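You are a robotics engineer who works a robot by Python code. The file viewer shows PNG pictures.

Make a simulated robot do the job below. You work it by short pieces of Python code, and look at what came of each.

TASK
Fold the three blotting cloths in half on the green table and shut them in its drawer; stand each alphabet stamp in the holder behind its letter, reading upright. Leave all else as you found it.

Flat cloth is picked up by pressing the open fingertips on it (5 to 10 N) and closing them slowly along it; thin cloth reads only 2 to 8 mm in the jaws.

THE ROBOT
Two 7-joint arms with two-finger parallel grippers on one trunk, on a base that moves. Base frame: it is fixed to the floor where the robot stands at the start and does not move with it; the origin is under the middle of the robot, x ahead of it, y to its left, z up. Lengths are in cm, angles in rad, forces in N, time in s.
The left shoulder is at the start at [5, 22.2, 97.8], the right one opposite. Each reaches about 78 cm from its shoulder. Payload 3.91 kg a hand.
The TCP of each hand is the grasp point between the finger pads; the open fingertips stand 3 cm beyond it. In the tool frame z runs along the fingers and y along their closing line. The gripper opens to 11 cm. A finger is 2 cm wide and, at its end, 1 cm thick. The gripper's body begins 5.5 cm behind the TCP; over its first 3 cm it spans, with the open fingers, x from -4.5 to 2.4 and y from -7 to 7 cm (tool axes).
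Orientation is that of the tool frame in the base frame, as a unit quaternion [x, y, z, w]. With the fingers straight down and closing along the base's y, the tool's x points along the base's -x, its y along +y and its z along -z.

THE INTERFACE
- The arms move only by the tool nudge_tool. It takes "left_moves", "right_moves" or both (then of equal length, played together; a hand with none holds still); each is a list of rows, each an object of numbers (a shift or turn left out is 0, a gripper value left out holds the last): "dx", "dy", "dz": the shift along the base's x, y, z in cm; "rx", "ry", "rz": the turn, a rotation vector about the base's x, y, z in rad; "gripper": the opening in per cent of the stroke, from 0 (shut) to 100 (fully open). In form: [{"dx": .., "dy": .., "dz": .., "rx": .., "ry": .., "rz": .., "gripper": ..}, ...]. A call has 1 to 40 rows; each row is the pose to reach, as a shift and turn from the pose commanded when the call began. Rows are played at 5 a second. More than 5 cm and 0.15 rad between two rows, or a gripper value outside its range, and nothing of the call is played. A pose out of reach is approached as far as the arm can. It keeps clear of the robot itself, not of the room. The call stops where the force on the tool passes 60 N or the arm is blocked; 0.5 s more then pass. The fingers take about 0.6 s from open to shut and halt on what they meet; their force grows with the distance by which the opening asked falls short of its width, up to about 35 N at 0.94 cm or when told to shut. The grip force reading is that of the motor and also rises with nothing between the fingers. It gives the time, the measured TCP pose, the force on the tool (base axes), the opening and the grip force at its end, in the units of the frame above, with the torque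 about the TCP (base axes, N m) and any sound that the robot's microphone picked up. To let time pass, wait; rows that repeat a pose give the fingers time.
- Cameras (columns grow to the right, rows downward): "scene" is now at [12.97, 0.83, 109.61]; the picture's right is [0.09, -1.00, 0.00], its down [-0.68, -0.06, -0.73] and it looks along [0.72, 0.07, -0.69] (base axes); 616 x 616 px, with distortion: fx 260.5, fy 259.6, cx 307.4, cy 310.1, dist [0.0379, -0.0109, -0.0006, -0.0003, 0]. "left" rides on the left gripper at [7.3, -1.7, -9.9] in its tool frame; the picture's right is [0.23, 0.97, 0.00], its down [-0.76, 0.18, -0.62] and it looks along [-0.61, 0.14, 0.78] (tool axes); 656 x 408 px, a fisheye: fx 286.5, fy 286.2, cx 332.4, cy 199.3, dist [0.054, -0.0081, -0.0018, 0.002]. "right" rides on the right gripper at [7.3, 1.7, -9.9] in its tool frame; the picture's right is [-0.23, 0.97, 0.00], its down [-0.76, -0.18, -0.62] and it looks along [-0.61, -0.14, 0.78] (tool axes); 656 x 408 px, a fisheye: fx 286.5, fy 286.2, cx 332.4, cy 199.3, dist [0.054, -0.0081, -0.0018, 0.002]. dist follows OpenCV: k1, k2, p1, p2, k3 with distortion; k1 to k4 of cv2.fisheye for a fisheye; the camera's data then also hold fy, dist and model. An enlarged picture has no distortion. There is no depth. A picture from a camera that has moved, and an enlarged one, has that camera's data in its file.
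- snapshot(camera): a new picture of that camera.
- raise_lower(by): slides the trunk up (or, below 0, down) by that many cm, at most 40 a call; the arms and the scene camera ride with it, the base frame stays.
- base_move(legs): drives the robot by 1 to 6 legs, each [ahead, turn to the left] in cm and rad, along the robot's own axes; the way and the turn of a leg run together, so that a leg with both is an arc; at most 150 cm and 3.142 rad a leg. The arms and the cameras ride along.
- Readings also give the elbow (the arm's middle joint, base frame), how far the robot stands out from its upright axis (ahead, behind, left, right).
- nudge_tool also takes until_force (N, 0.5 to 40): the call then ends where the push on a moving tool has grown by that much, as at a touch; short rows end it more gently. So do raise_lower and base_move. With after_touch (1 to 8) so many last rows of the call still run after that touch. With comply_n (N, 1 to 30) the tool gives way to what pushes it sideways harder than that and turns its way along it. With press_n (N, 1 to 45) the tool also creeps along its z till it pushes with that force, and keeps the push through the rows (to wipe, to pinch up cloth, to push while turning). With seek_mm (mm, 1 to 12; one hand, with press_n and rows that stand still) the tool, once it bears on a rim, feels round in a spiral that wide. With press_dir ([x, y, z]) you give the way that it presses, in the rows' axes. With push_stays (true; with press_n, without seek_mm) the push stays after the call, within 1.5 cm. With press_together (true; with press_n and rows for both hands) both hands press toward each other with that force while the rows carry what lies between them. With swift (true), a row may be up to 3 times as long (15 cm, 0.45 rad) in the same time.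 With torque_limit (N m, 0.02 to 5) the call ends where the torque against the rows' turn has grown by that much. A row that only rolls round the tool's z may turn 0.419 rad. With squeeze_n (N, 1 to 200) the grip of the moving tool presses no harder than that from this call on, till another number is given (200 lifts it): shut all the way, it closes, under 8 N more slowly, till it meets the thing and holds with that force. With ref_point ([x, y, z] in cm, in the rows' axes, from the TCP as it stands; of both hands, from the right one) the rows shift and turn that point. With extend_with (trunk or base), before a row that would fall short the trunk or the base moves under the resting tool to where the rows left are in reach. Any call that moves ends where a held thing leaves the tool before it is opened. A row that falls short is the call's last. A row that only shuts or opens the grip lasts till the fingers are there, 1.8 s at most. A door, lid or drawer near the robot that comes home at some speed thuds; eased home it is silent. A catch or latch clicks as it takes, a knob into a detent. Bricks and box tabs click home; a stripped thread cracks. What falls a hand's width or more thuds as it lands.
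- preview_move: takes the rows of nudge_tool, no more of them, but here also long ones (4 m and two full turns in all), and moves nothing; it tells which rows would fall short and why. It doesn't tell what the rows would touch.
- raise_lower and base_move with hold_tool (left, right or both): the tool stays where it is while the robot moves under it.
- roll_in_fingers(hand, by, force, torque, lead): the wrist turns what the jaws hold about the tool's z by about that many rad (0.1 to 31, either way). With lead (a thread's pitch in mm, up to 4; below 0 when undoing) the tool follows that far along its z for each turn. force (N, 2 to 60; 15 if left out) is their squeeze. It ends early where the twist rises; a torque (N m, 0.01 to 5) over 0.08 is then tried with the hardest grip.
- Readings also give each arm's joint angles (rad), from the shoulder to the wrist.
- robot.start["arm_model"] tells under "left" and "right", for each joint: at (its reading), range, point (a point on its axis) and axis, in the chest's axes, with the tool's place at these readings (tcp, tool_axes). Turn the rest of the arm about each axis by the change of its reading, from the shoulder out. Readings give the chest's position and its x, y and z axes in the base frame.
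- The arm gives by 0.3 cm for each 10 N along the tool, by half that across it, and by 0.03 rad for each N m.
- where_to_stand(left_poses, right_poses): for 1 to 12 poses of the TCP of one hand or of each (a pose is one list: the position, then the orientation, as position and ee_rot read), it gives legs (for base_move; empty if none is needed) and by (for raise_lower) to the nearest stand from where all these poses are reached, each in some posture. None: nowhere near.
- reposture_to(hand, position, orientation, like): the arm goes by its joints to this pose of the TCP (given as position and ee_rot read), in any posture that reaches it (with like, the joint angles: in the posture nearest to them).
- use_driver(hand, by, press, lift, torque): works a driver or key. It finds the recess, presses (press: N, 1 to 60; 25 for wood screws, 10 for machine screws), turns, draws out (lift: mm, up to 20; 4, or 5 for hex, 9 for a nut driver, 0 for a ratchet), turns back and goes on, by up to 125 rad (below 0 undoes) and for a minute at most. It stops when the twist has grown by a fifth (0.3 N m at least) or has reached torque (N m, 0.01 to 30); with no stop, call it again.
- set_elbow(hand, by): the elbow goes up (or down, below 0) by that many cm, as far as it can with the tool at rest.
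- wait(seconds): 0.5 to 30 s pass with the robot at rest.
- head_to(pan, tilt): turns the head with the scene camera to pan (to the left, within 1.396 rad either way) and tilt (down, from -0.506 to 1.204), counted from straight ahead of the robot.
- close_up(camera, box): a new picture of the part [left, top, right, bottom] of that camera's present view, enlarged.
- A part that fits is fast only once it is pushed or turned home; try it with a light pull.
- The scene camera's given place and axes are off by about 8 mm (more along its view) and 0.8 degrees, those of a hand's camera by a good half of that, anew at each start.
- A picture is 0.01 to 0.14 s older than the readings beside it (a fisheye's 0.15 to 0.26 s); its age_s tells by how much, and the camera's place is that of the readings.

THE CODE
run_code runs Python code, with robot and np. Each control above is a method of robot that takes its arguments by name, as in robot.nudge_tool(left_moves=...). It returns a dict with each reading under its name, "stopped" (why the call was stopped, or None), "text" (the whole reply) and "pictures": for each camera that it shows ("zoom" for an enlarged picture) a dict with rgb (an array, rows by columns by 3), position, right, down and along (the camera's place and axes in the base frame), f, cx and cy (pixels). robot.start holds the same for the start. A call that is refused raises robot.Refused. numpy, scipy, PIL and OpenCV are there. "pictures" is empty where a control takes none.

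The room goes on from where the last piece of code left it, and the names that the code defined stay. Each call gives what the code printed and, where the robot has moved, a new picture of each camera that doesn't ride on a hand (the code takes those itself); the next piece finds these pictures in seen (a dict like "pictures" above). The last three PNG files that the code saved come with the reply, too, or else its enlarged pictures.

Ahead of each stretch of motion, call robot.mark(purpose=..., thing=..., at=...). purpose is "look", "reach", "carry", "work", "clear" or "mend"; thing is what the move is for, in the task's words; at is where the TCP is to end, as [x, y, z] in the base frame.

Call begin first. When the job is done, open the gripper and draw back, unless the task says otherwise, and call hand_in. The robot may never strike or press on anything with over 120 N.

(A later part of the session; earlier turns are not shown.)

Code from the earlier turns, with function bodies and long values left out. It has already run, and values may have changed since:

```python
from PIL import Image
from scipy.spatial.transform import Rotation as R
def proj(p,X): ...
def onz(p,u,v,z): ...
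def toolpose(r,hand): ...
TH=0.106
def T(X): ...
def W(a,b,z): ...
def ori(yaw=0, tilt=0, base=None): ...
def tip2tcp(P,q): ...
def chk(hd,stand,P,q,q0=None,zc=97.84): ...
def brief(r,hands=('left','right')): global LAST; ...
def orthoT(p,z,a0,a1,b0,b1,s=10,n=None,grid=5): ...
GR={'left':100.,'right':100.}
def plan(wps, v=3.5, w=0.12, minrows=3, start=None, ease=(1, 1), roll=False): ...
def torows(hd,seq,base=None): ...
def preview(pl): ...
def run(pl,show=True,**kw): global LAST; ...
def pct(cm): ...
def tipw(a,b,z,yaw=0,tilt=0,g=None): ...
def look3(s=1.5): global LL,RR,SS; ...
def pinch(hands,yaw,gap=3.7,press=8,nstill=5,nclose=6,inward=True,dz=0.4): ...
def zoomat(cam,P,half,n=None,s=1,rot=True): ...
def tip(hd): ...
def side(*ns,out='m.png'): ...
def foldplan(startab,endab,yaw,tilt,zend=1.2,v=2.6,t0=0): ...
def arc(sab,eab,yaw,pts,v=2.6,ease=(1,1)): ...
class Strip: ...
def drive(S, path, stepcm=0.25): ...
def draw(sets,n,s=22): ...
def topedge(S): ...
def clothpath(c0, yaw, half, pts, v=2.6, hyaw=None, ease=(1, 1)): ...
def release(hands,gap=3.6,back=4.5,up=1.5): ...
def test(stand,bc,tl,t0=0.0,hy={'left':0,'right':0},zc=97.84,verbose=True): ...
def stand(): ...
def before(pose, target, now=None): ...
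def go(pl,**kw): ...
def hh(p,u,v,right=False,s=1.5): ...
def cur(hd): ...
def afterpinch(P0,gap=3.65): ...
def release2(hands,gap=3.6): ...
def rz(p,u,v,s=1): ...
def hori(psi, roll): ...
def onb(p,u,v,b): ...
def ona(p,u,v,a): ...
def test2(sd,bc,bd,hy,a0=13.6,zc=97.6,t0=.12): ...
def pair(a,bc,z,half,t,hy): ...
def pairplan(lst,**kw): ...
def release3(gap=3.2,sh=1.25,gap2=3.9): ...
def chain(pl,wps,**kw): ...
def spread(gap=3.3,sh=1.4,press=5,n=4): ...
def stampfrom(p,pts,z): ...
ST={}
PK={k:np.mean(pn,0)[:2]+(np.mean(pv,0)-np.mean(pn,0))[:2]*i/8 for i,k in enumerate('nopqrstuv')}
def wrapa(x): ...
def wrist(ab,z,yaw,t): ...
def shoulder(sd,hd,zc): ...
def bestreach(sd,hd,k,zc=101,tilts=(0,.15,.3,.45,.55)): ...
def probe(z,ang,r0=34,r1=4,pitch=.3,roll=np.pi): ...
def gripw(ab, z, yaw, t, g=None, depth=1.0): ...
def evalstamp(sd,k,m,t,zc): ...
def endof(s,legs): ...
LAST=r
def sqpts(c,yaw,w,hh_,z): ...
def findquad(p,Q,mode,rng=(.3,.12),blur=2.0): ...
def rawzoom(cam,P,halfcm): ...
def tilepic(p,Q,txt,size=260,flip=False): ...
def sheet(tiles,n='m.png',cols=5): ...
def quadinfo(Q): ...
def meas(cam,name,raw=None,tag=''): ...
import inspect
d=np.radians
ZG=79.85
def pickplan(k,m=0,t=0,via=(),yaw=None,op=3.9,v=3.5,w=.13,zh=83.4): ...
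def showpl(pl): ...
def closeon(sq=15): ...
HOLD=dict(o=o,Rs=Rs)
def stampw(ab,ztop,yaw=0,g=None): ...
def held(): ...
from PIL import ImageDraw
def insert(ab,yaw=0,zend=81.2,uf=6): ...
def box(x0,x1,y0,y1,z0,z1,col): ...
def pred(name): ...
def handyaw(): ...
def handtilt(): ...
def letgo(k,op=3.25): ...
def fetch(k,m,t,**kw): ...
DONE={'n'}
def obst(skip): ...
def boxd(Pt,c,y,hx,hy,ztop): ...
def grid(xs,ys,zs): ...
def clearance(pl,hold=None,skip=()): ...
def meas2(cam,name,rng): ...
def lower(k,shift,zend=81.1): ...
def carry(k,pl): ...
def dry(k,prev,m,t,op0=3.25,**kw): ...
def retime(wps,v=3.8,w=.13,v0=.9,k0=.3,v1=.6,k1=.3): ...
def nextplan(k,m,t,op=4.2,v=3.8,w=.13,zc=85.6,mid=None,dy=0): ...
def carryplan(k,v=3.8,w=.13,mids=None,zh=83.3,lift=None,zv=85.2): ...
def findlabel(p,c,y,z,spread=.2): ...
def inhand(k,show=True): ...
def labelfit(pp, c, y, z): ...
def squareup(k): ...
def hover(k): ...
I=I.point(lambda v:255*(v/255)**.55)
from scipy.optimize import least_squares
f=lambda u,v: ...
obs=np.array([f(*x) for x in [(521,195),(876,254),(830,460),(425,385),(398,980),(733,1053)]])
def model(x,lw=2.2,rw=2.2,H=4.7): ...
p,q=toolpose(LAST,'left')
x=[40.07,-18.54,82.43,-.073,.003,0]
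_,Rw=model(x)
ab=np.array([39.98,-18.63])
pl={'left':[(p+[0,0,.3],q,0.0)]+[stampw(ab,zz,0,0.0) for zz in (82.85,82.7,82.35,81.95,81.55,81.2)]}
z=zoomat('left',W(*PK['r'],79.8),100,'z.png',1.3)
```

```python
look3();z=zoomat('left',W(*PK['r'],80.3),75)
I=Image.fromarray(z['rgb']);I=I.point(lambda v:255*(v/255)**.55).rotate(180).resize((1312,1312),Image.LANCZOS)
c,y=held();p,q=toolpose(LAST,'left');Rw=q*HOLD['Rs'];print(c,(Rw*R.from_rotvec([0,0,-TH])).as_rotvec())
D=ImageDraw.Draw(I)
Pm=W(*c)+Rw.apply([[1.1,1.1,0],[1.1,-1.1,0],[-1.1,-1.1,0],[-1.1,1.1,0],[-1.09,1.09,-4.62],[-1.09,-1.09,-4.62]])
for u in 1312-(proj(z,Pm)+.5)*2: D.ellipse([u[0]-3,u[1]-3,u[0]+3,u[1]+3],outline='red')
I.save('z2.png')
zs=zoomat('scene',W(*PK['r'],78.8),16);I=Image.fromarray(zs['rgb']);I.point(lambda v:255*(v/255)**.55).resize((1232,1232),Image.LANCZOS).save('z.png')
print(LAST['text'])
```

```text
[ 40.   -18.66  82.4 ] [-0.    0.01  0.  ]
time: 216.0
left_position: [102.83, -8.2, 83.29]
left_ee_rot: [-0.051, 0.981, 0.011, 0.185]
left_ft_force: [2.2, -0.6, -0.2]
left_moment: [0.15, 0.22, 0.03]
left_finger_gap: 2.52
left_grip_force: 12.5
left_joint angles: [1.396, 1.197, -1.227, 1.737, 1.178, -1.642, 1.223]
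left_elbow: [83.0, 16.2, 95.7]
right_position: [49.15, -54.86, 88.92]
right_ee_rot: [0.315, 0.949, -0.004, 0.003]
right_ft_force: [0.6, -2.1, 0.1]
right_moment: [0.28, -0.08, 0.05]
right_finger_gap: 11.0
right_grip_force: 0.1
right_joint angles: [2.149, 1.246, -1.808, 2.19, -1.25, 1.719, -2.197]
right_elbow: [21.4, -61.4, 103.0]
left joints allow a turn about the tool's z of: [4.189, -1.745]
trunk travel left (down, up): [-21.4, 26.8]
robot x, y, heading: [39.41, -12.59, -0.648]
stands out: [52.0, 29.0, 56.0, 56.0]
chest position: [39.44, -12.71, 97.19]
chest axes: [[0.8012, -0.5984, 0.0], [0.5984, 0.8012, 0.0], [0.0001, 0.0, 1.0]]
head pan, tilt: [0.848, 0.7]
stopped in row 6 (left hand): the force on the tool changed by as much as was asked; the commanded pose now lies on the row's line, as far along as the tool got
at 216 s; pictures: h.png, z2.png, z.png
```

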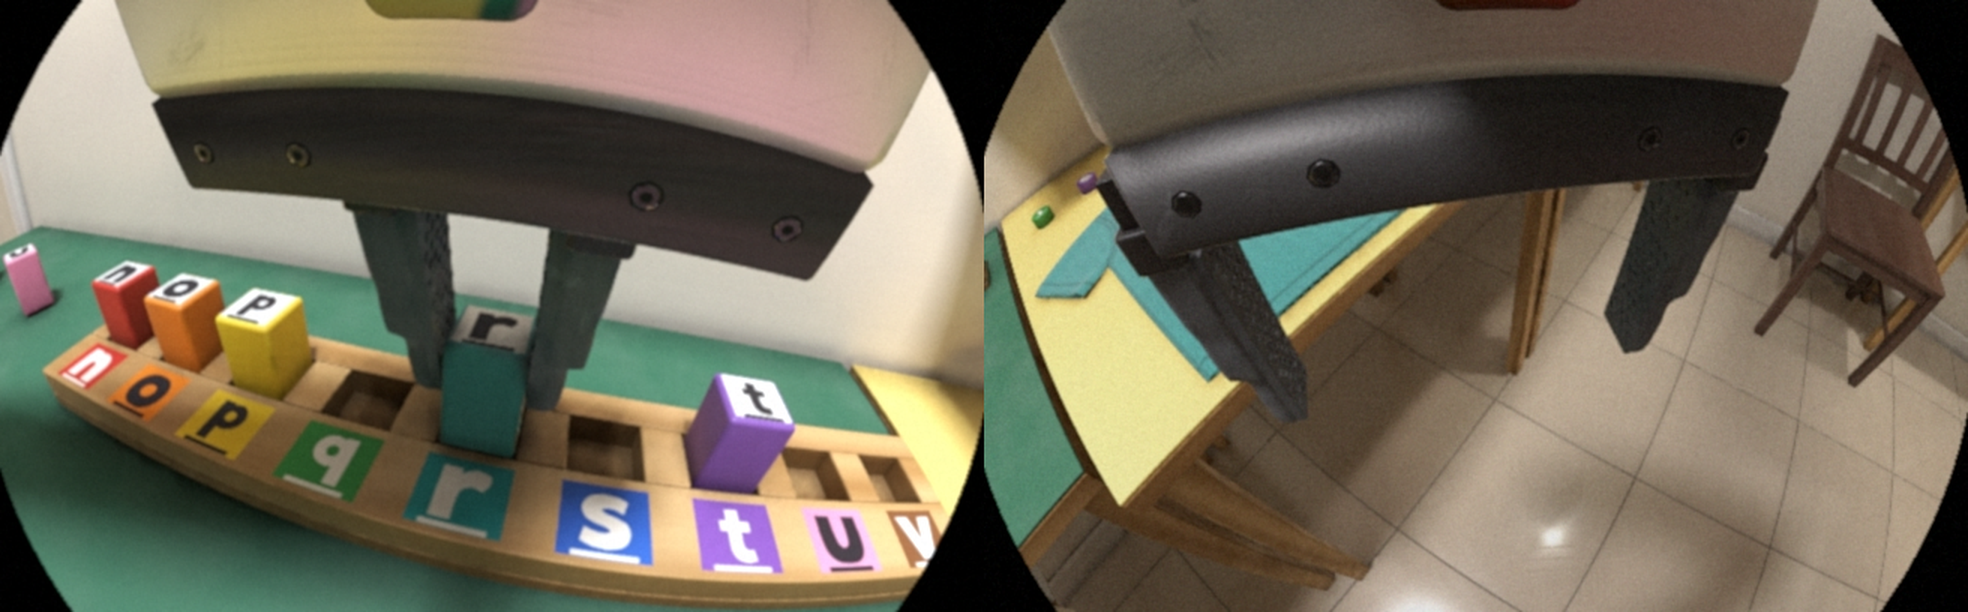

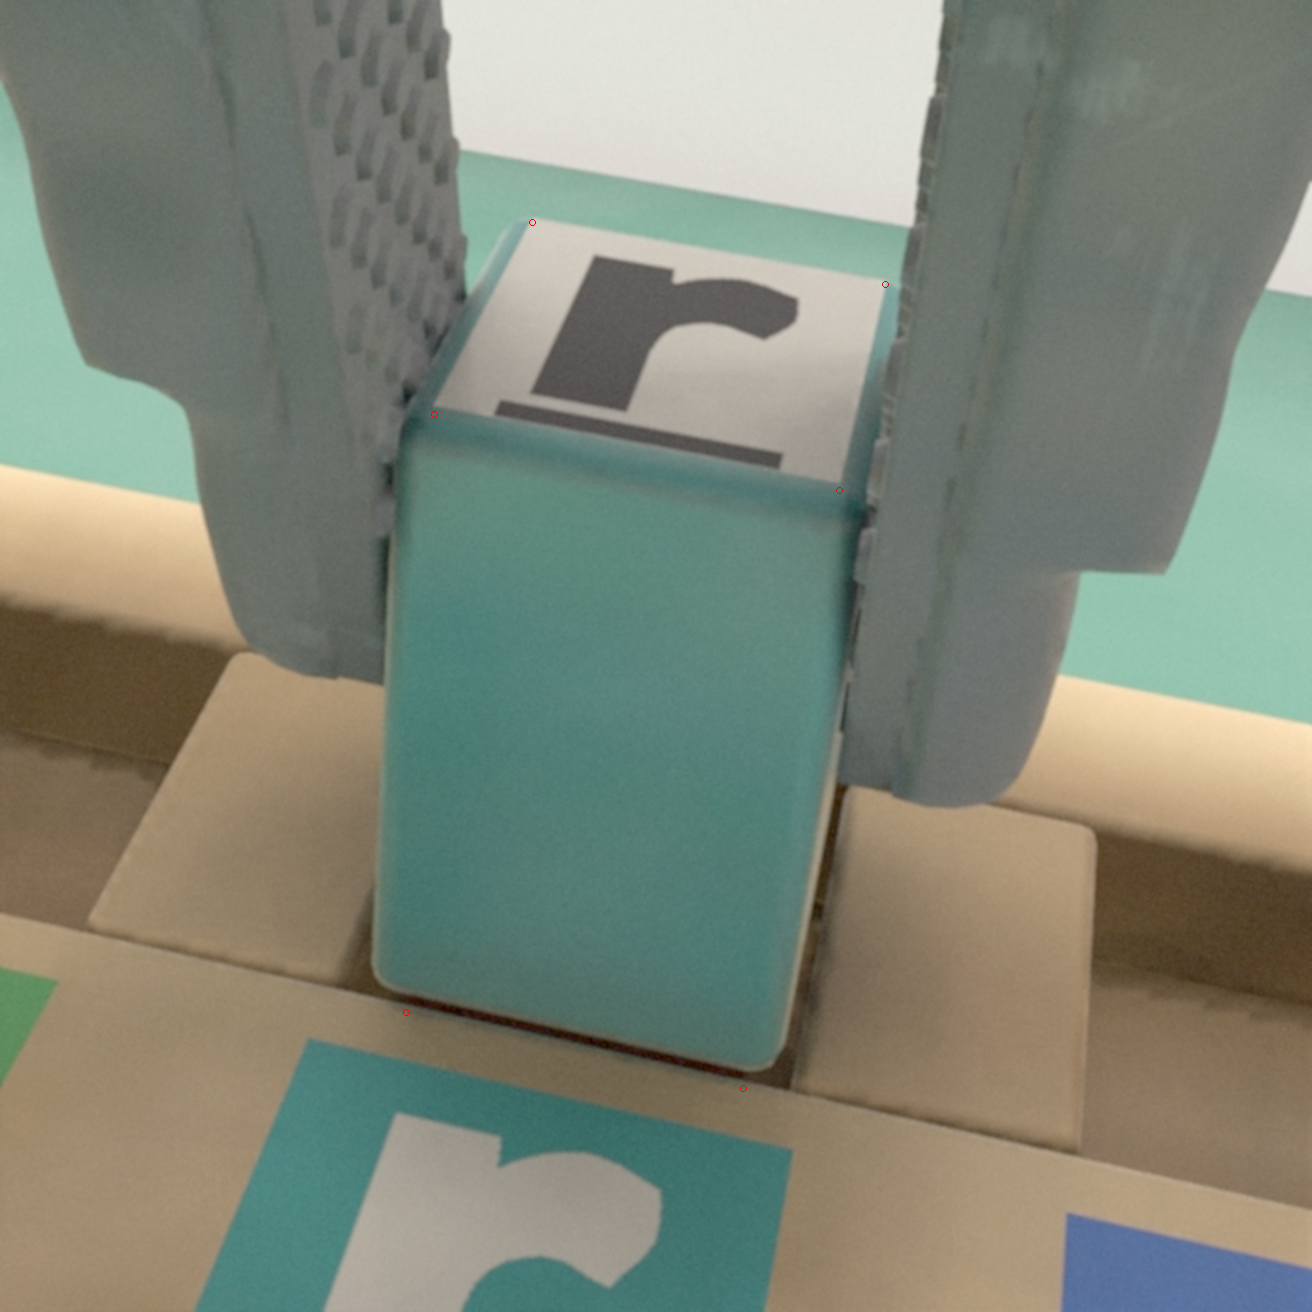

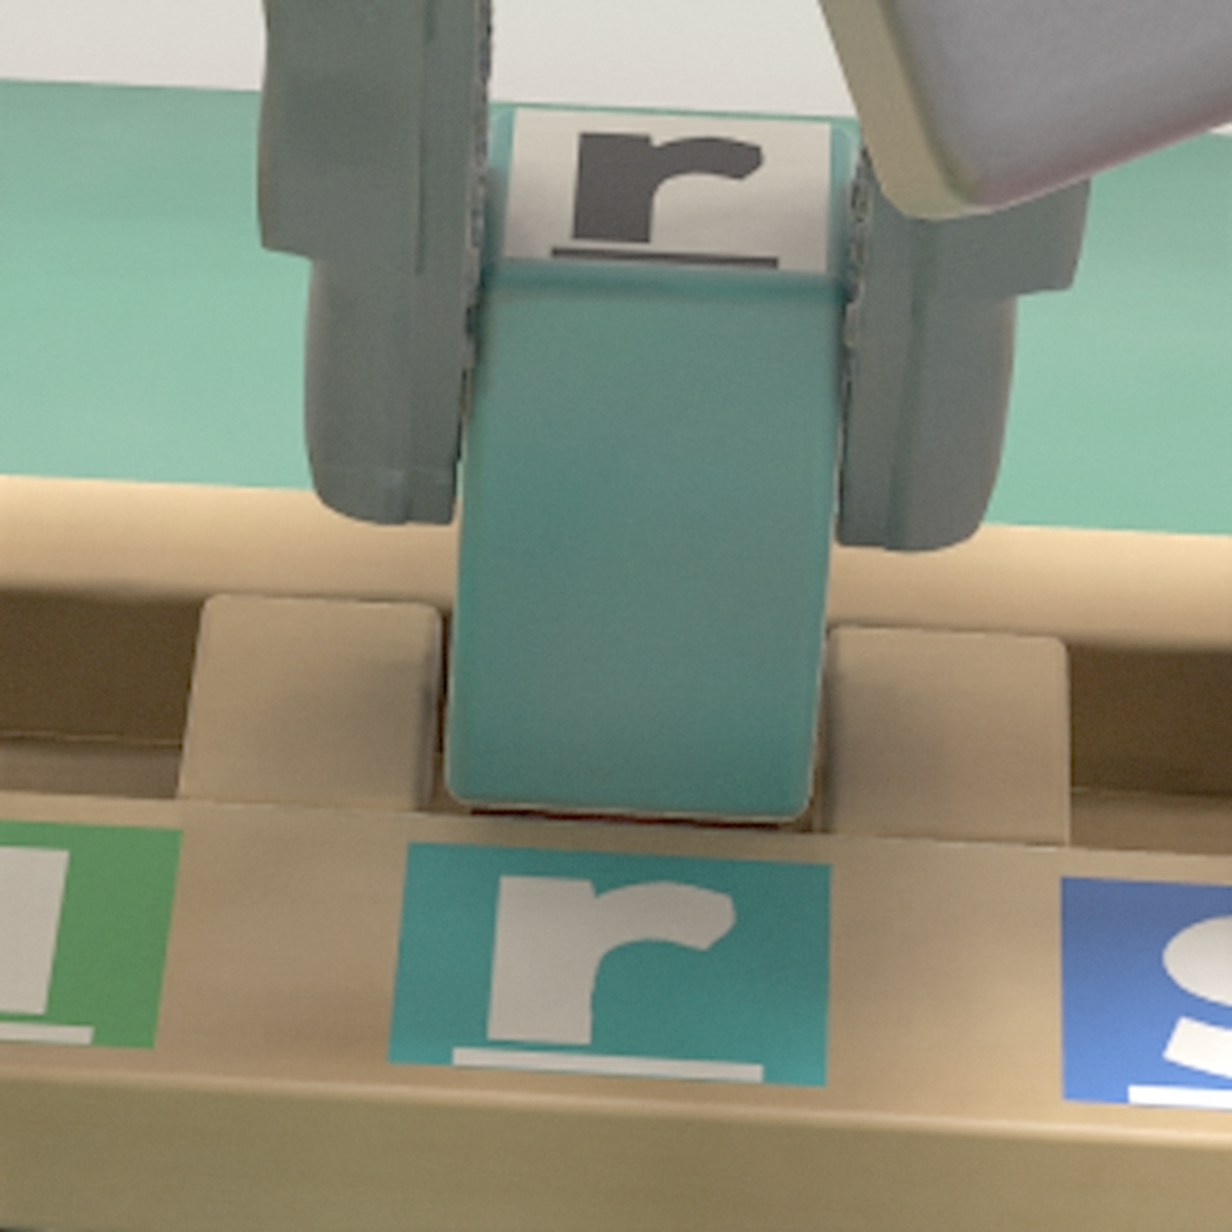

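```python
c,y=held();ab=c[:2]+[.15,.02]
robot.mark(purpose='mend',thing='alphabet stamp r',at=[float(x) for x in stampw(ab,81.4)[0]])
pl={'left':[stampw(c[:2]+[.06,0],c[2]+.3,0,0.0)]+[stampw(ab,zz,0,0.0) for zz in (82.7,82.4,82.05,81.7,81.4,81.15)]}
r=run(pl,until_force=6);print(held());look3()
z=zoomat('left',W(*PK['r'],79.8),100,'z.png',1.3);z2=zoomat('scene',W(*PK['r'],80),32,'z2.png',1.3)
```

```text
t 217.8 stopped None
left tcpT [ 39.16 -18.66  82.19] tipT [ 40.29 -18.67  79.41] F [1.1, 1.1, 2.0] gap 2.52 gf 12.7 q [ 1.37  1.2  -1.23  1.74  1.16 -1.61  1.23]
chestT [-24.51 -16.43  97.21] phi -0.747 [39.41, -12.59, -0.648]
(array([ 40.14, -18.68,  81.31]), np.float64(-0.005622479251456536))
at 218 s; pictures: scene, h.png, z.png, z2.png
```

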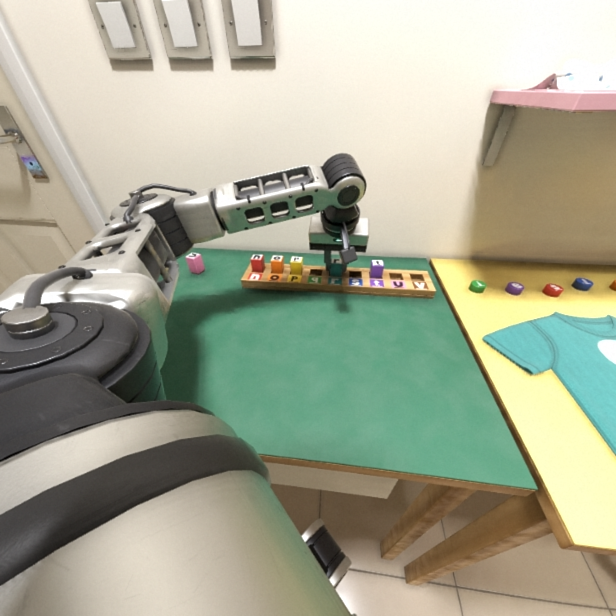

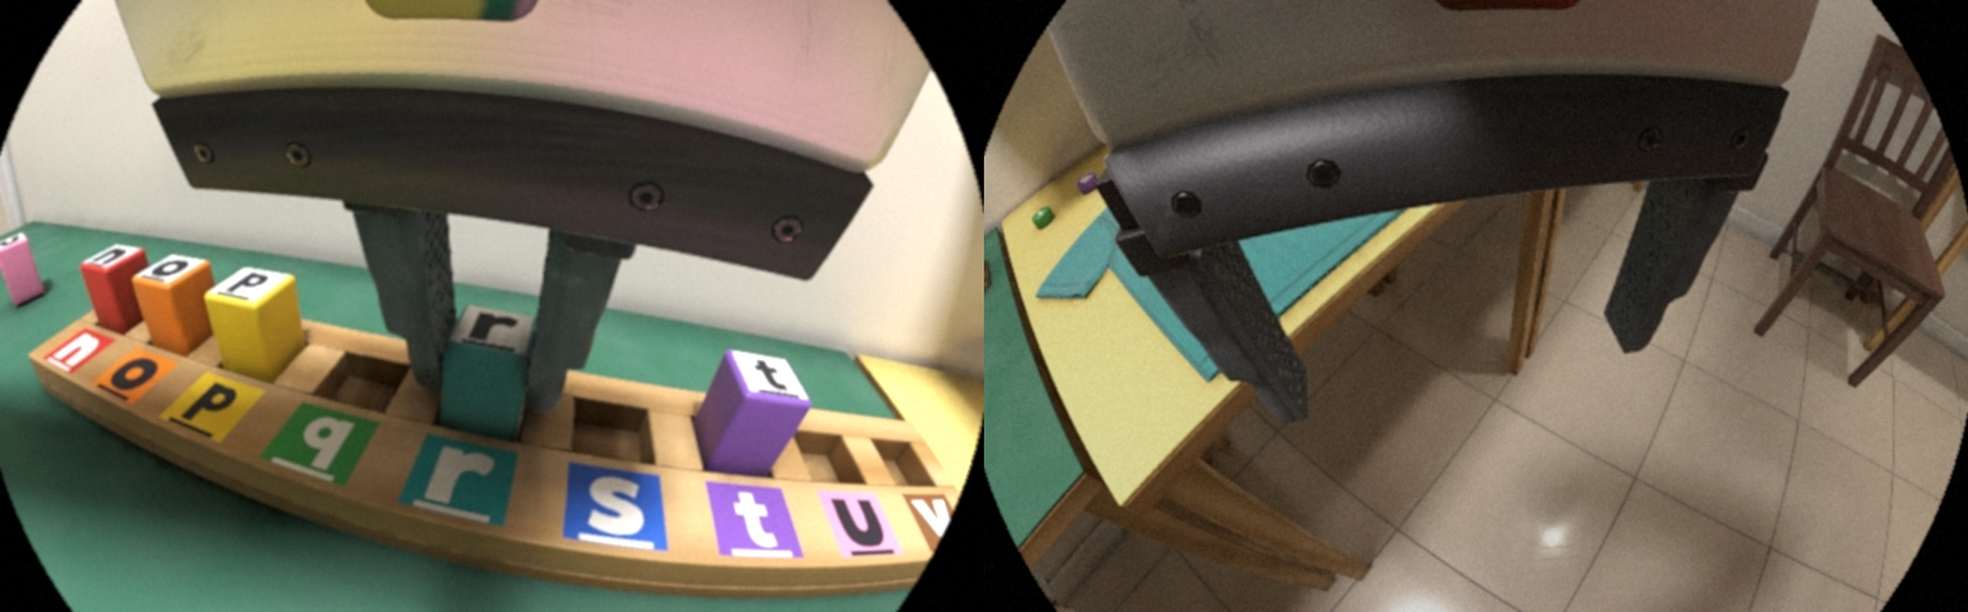

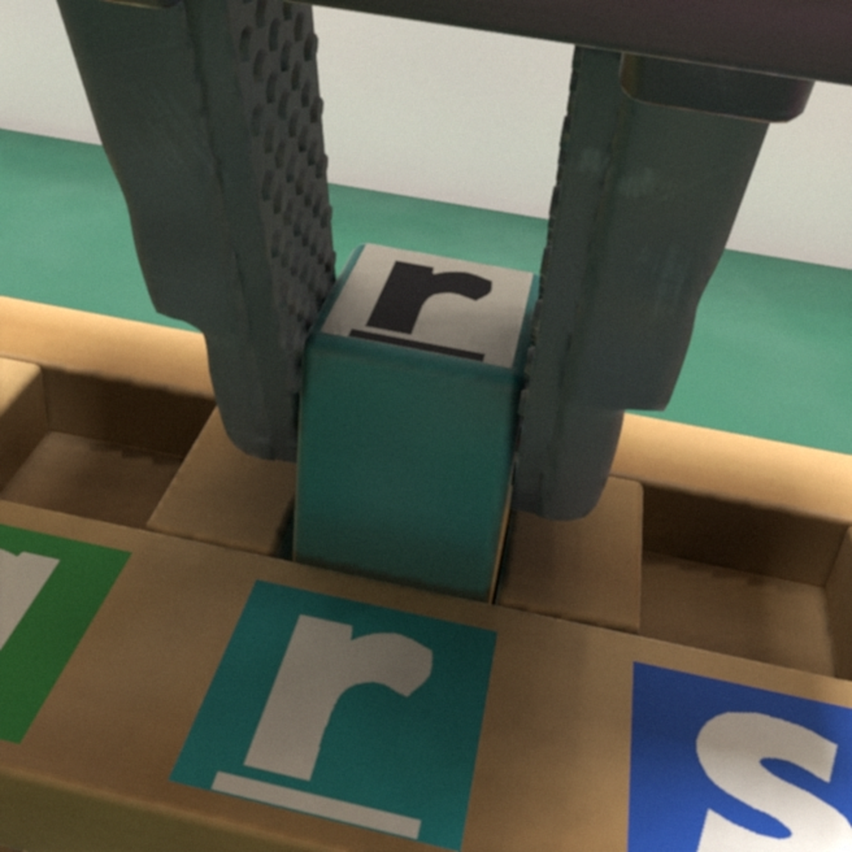

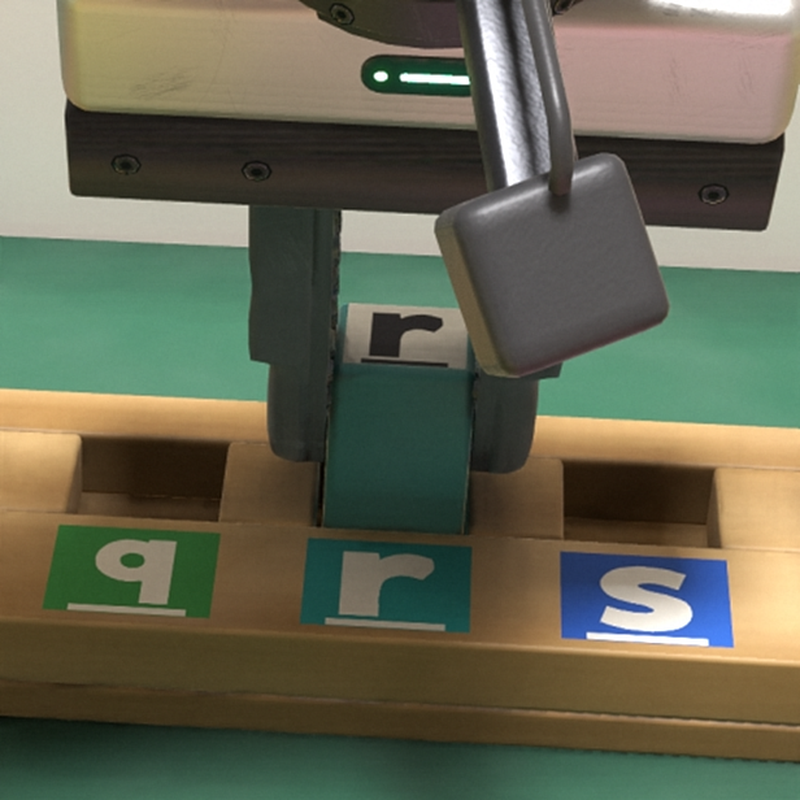

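```python
DONE.add('r')
exec(inspect.getsource(nextplan).replace("v1=.7,k1=.33","v1=.3,k1=.55"))
dry('u','r',-1,0,v=4,zc=85.6)
letgo('r');fetch('u',-1,0,v=4,zc=85.6);squareup('u')
meas('scene','Hr')
for k in 'vsq': meas('left','S'+k)
```

```text
Traceback (most recent call last):
  File "code127", line 2, in <module>
    exec(inspect.getsource(nextplan).replace("v1=.7,k1=.33","v1=.3,k1=.55"))
         ~~~~~~~~~~~~~~~~~^^^^^^^^^^
OSError: could not get source code
at 218 s; pictures: none, as the robot has not moved
```

```python
def nextplan(k,m,t,op=4.2,v=3.8,w=.13,zc=85.6,mid=None,dy=0):
    p,q=cur('left');A=T(p+q.apply([0,0,2]));y0=handyaw();t0=handtilt();B=ST[k][0];y1=ST[k][1]+m*np.pi/2+dy
    L=np.linalg.norm(B-A[:2]);f=min(.35,6/L);g0=GR['left']
    wps=[(p+[0,0,1.3],q,g0),(p+[0,0,2.9+t0],q,g0)]
    for u,uy,z in ((f,f*.9,zc),(1-f,1-f*.7,zc)):
        ab=A[:2]+(B-A[:2])*u
        if mid is not None: ab=ab+np.array(mid)
        wps.append(gripw(ab,z,y0+(y1-y0)*uy,t0+(t-t0)*uy,pct(op)))
    wps+=[gripw(B,83.2+t*.6,y1,t,pct(op)),gripw(B,ZG+1.5,y1,t,pct(op)),gripw(B,ZG,y1,t,pct(op))]
    return retime(wps,v=v,w=w,v0=1.0,k0=.35,v1=.4,k1=.45)
dry('u','r',-1,0,v=4,zc=85.6)
letgo('r');fetch('u',-1,0,v=4,zc=85.6);squareup('u')
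meas('scene','Hr')
for k in 'vsq': meas('left','S'+k)
```

```text
[ 40.29 -18.67  80.57] -0.01 29.5
[ 40.29 -18.67  82.19] -0.01 29.5
[ 40.28 -17.39  83.77] -0.03 32.1
[ 40.34 -14.31  84.52] -0.04 37.0
[ 40.39 -10.46  84.65] -0.07 38.2
[40.43 -6.59 84.64] -0.11 38.2
[40.48 -2.71 84.63] -0.14 38.2
[40.53  1.17 84.62] -0.18 38.2
[40.57  5.06 84.61] -0.21 38.2
[40.59  8.95 84.6 ] -0.25 38.2
[40.65 12.74 84.11] -0.27 38.2
[40.69 15.28 82.93] -0.28 38.2
[40.68 15.7  81.26] -0.29 38.2
[40.68 15.7  80.09] -0.29 38.2
[40.68 15.7  79.34] -0.29 38.2
[40.68 15.7  78.85] -0.29 38.2
{'holder': (np.float64(1.21), 0), 'p': (np.float64(2.79), 4), 'o': (np.float64(2.93), 5), 'n': (np.float64(2.98), 6)} (np.float64(0.84), 15) (np.float64(0.35), 1)
every row is in reach
t 218.4 stopped None
left tcpT [ 39.17 -18.66  81.99] tipT [ 40.28 -18.65  79.2 ] F [1.2, -0.5, -0.1] gap 3.21 gf 0.1 q [ 1.37  1.2  -1.23  1.74  1.16 -1.61  1.23]
chestT [-24.49 -16.44  97.19] phi -0.748 [39.41, -12.59, -0.648]
t 222.0 stopped None
left tcpT [40.66 15.69 81.86] tipT [40.68 15.69 78.86] F [1.5, 1.3, 1.6] gap 4.12 gf 0.0 q [ 1.37  1.75 -1.3   1.22  1.58 -1.65 -0.05]
chestT [-24.48 -16.43  97.25] phi -0.748 [39.41, -12.59, -0.648]
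label [40.57 15.81] 73.6 2.14 2.14 [11.   9.  12.5 21.1] in tool [0.13 0.09 1.16]
t 223.5 stopped None
left tcpT [40.66 15.72 81.85] tipT [40.67 15.72 78.85] F [0.9, -0.5, 0.9] gap 2.52 gf 14.3 q [ 1.37  1.75 -1.3   1.22  1.58 -1.65 -0.05]
chestT [-24.48 -16.43  97.25] phi -0.748 [39.42, -12.59, -0.648]
label [40.65 15.7 ] 73.8 2.19 2.19 [ 8.3  8.2 10.1 18.8] in tool [ 0.01 -0.02  1.15]
held (array([40.65, 15.7 , 80.7 ]), np.float64(1.2879656368958372)) hand yaw -15.943236039653193
scene  Hr [ 39.87 -18.66] -0.1 2.2 2.24 [np.float64(11.9), np.float64(29.1), np.float64(13.9), np.float64(30.3)]
left  Sv [40.45 28.49] -134.2 2.19 2.02 [np.float64(11.2), np.float64(33.7), np.float64(24.7), np.float64(32.1)]
left  Ss [34.53 30.78] 91.5 2.19 2.2 [np.float64(16.4), np.float64(30.3), np.float64(16.7), np.float64(36.0)]
Sq not in view
at 224 s; pictures: scene, m0.png, h.png, m.png
```

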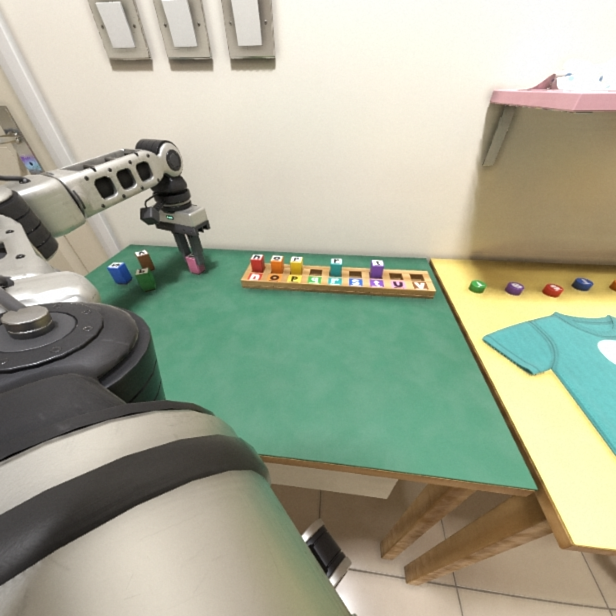

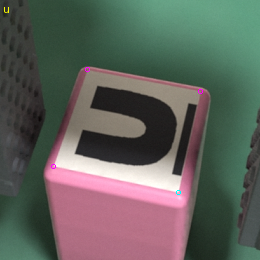

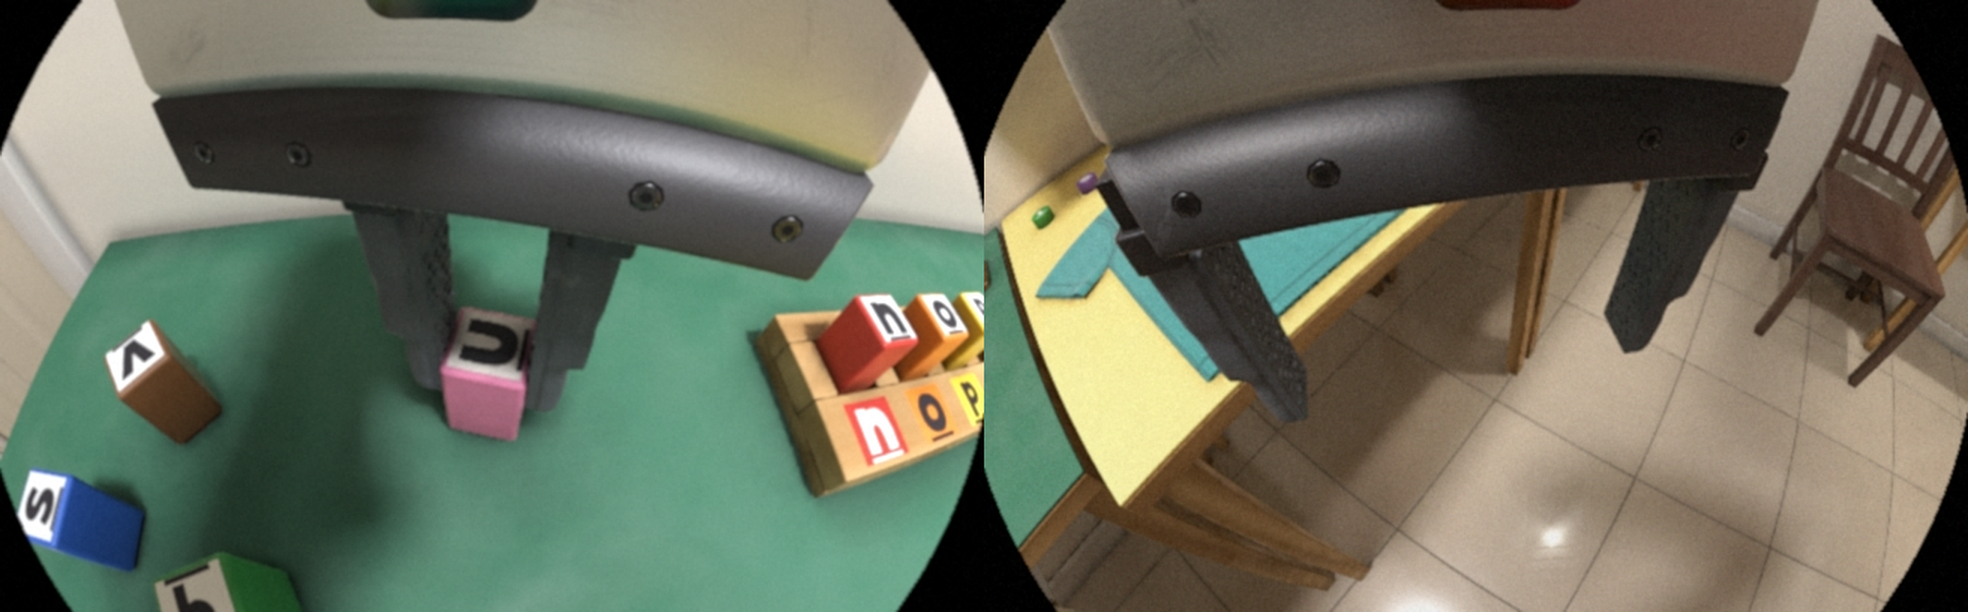

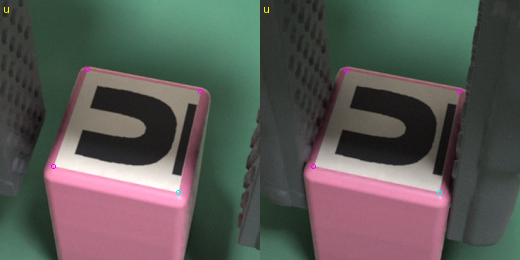

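```python
ST['s']=(np.array([34.5,30.82]),d(91.5));ST['v']=(np.array([40.46,28.52]),d(-134.2))
HSRC=inspect.getsource(hover).replace("if len(ms)>1 else ms[0][2]/3","if len(ms)>1 else ms[0][2]/3\n        sc/=1.008");exec(HSRC)
pl=carryplan('u',v=3.9,mids=[((40.2,9),86.8,.88),((39,-8),87.8,.5),((39.6,-28),87.5,.05)],lift=84.4,zv=85.9);showpl(pl);cl=clearance(pl,'u');print(cl)
assert min(v[0] for k,v in cl.items() if k!='holder')>.8
sh=carry('u',pl)
z2=zoomat('scene',W(*PK['u'],80),30,'z2.png',1.5)
```

```text
[40.67 15.72 80.06] -0.28 0.0
[40.65 15.32 81.79] -0.29 0.0
[40.53 13.5  83.62] -0.35 0.0
[40.29 10.02 84.79] -0.41 0.0
[40.    6.21 85.25] -0.52 0.0
[39.65  2.4  85.58] -0.63 0.0
[39.32 -1.42 85.8 ] -0.74 0.0
[39.09 -5.25 85.92] -0.85 0.0
[39.03 -9.09 85.95] -0.96 0.0
[ 39.07 -12.93  85.94] -1.07 0.0
[ 39.15 -16.77  85.9 ] -1.18 0.0
[ 39.28 -20.61  85.85] -1.29 0.0
[ 39.44 -24.45  85.76] -1.4 0.0
[ 39.64 -28.28  85.63] -1.51 0.0
[ 40.07 -31.77  84.78] -1.55 0.0
[ 40.17 -32.49  83.1 ] -1.57 0.0
[ 40.17 -32.49  82.14] -1.57 0.0
[ 40.17 -32.49  81.67] -1.57 0.0
[ 40.17 -32.49  81.45] -1.57 0.0
{'holder': (np.float64(0.5), 18), 't': (np.float64(0.83), 14), 'n': (np.float64(1.28), 5), 'o': (np.float64(1.53), 7), 'r': (np.float64(1.53), 12), 'p': (np.float64(1.64), 9)}
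t 227.6 stopped None
left tcpT [ 40.2  -32.46  84.41] tipT [ 40.2  -32.46  81.41] F [0.3, 0.3, 0.8] gap 2.52 gf 13.3 q [ 1.55  0.6  -1.25  0.89  1.36 -1.8  -0.57]
chestT [-24.48 -16.44  97.41] phi -0.748 [39.41, -12.59, -0.648]
Lt off [-0.15  0.18] yaw 0.0 2.98 2.55 True
Lu off [-0.16  0.21] yaw 0.0 2.99 2.57 True
Pv off [0.01 0.02] yaw -1.9 2.28 2.44 False
Lv off [0.04 0.26] yaw 0.3 3.09 2.76 False
held [ 40.18 -32.46  83.26] -0.07 seen [ 40.13 -32.34] -0.27 2.18 2.2
n 2 scale 0.987 off [-0.18  0.13] shift [-0.16  0.  ] by pose [-0.21  0.12] pose-plan [0.03 0.02]
at 228 s; pictures: scene, z.png, m.png, z2.png
```

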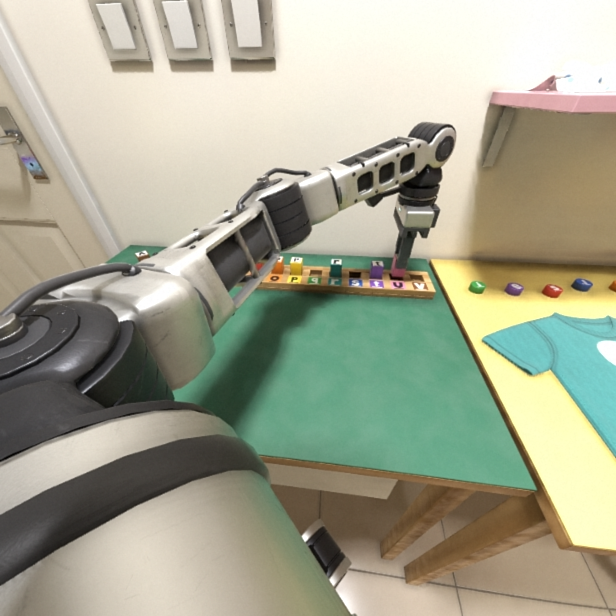

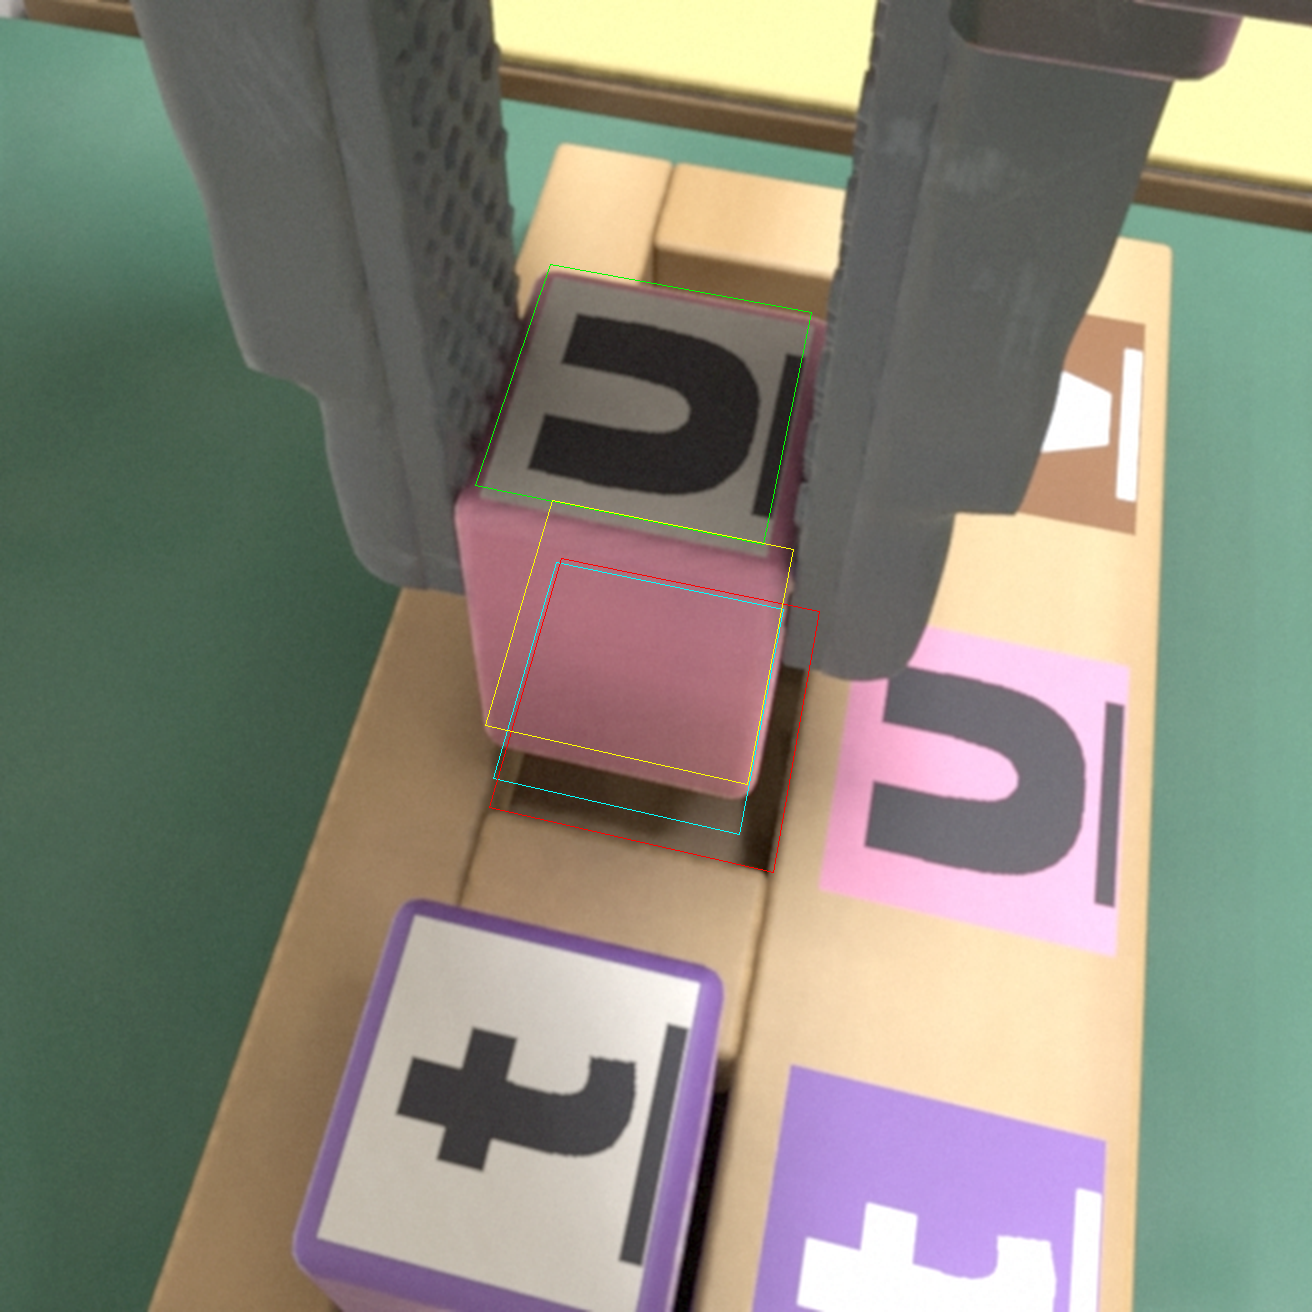

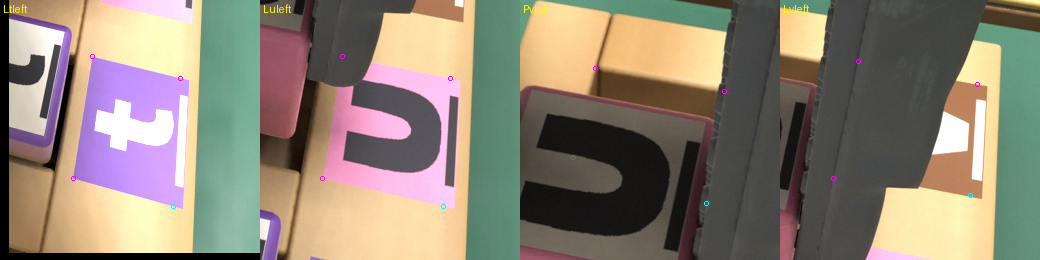

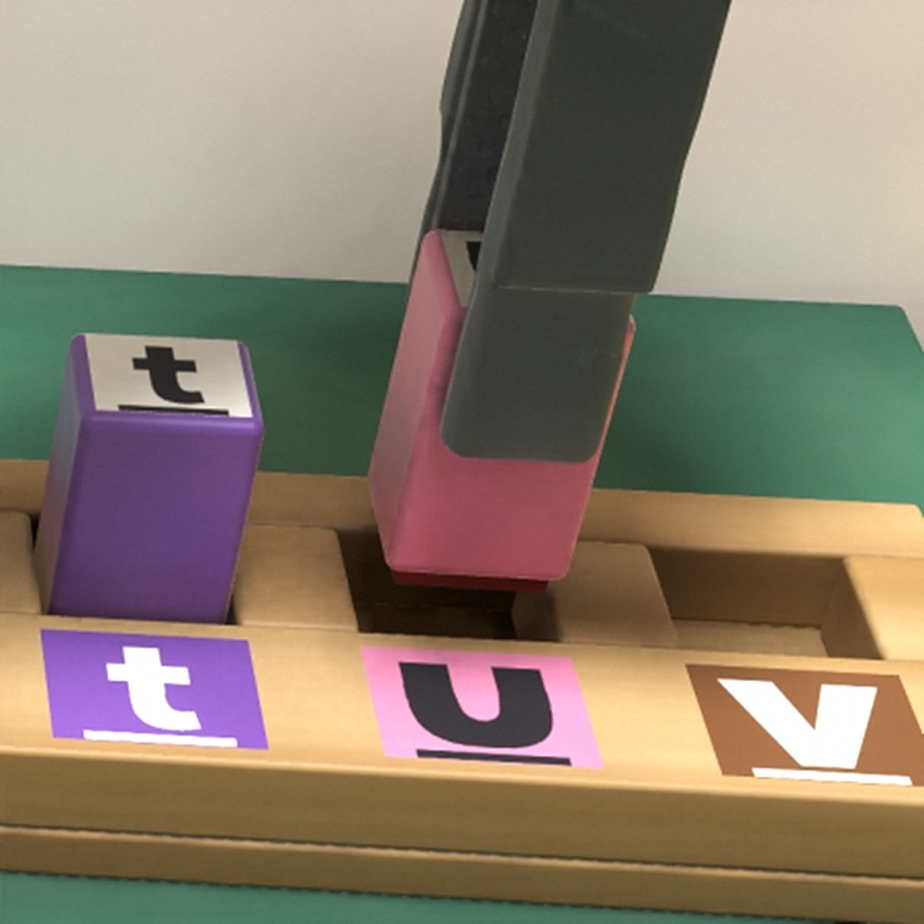

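```python
def insert(ab,yaw=0,zend=81.2,uf=6):
    c,y=held();zs=[c[2]-.2,c[2]-.5]
    while zs[-1]-.4>zend+.05: zs.append(zs[-1]-.4)
    zs.append(zend)
    pl={'left':[stampw(ab,z,yaw,0.0) for z in zs]}
    r=run(pl,until_force=uf);print('held',held());return r
r=lower('u',(-.15,.08),zend=81.2)
```

```text
t 229.1 stopped None
left tcpT [ 40.03 -32.38  82.61] tipT [ 40.03 -32.41  79.61] F [0.9, -0.2, 5.0] gap 2.52 gf 14.1 q [ 1.5   0.62 -1.24  0.93  1.36 -1.76 -0.55]
chestT [-24.51 -16.43  97.42] phi -0.747 [39.42, -12.59, -0.648]
held (array([ 40.01, -32.39,  81.46]), np.float64(-0.001291393704497601))
at 229 s; pictures: scene, h.png, z.png, z2.png
```

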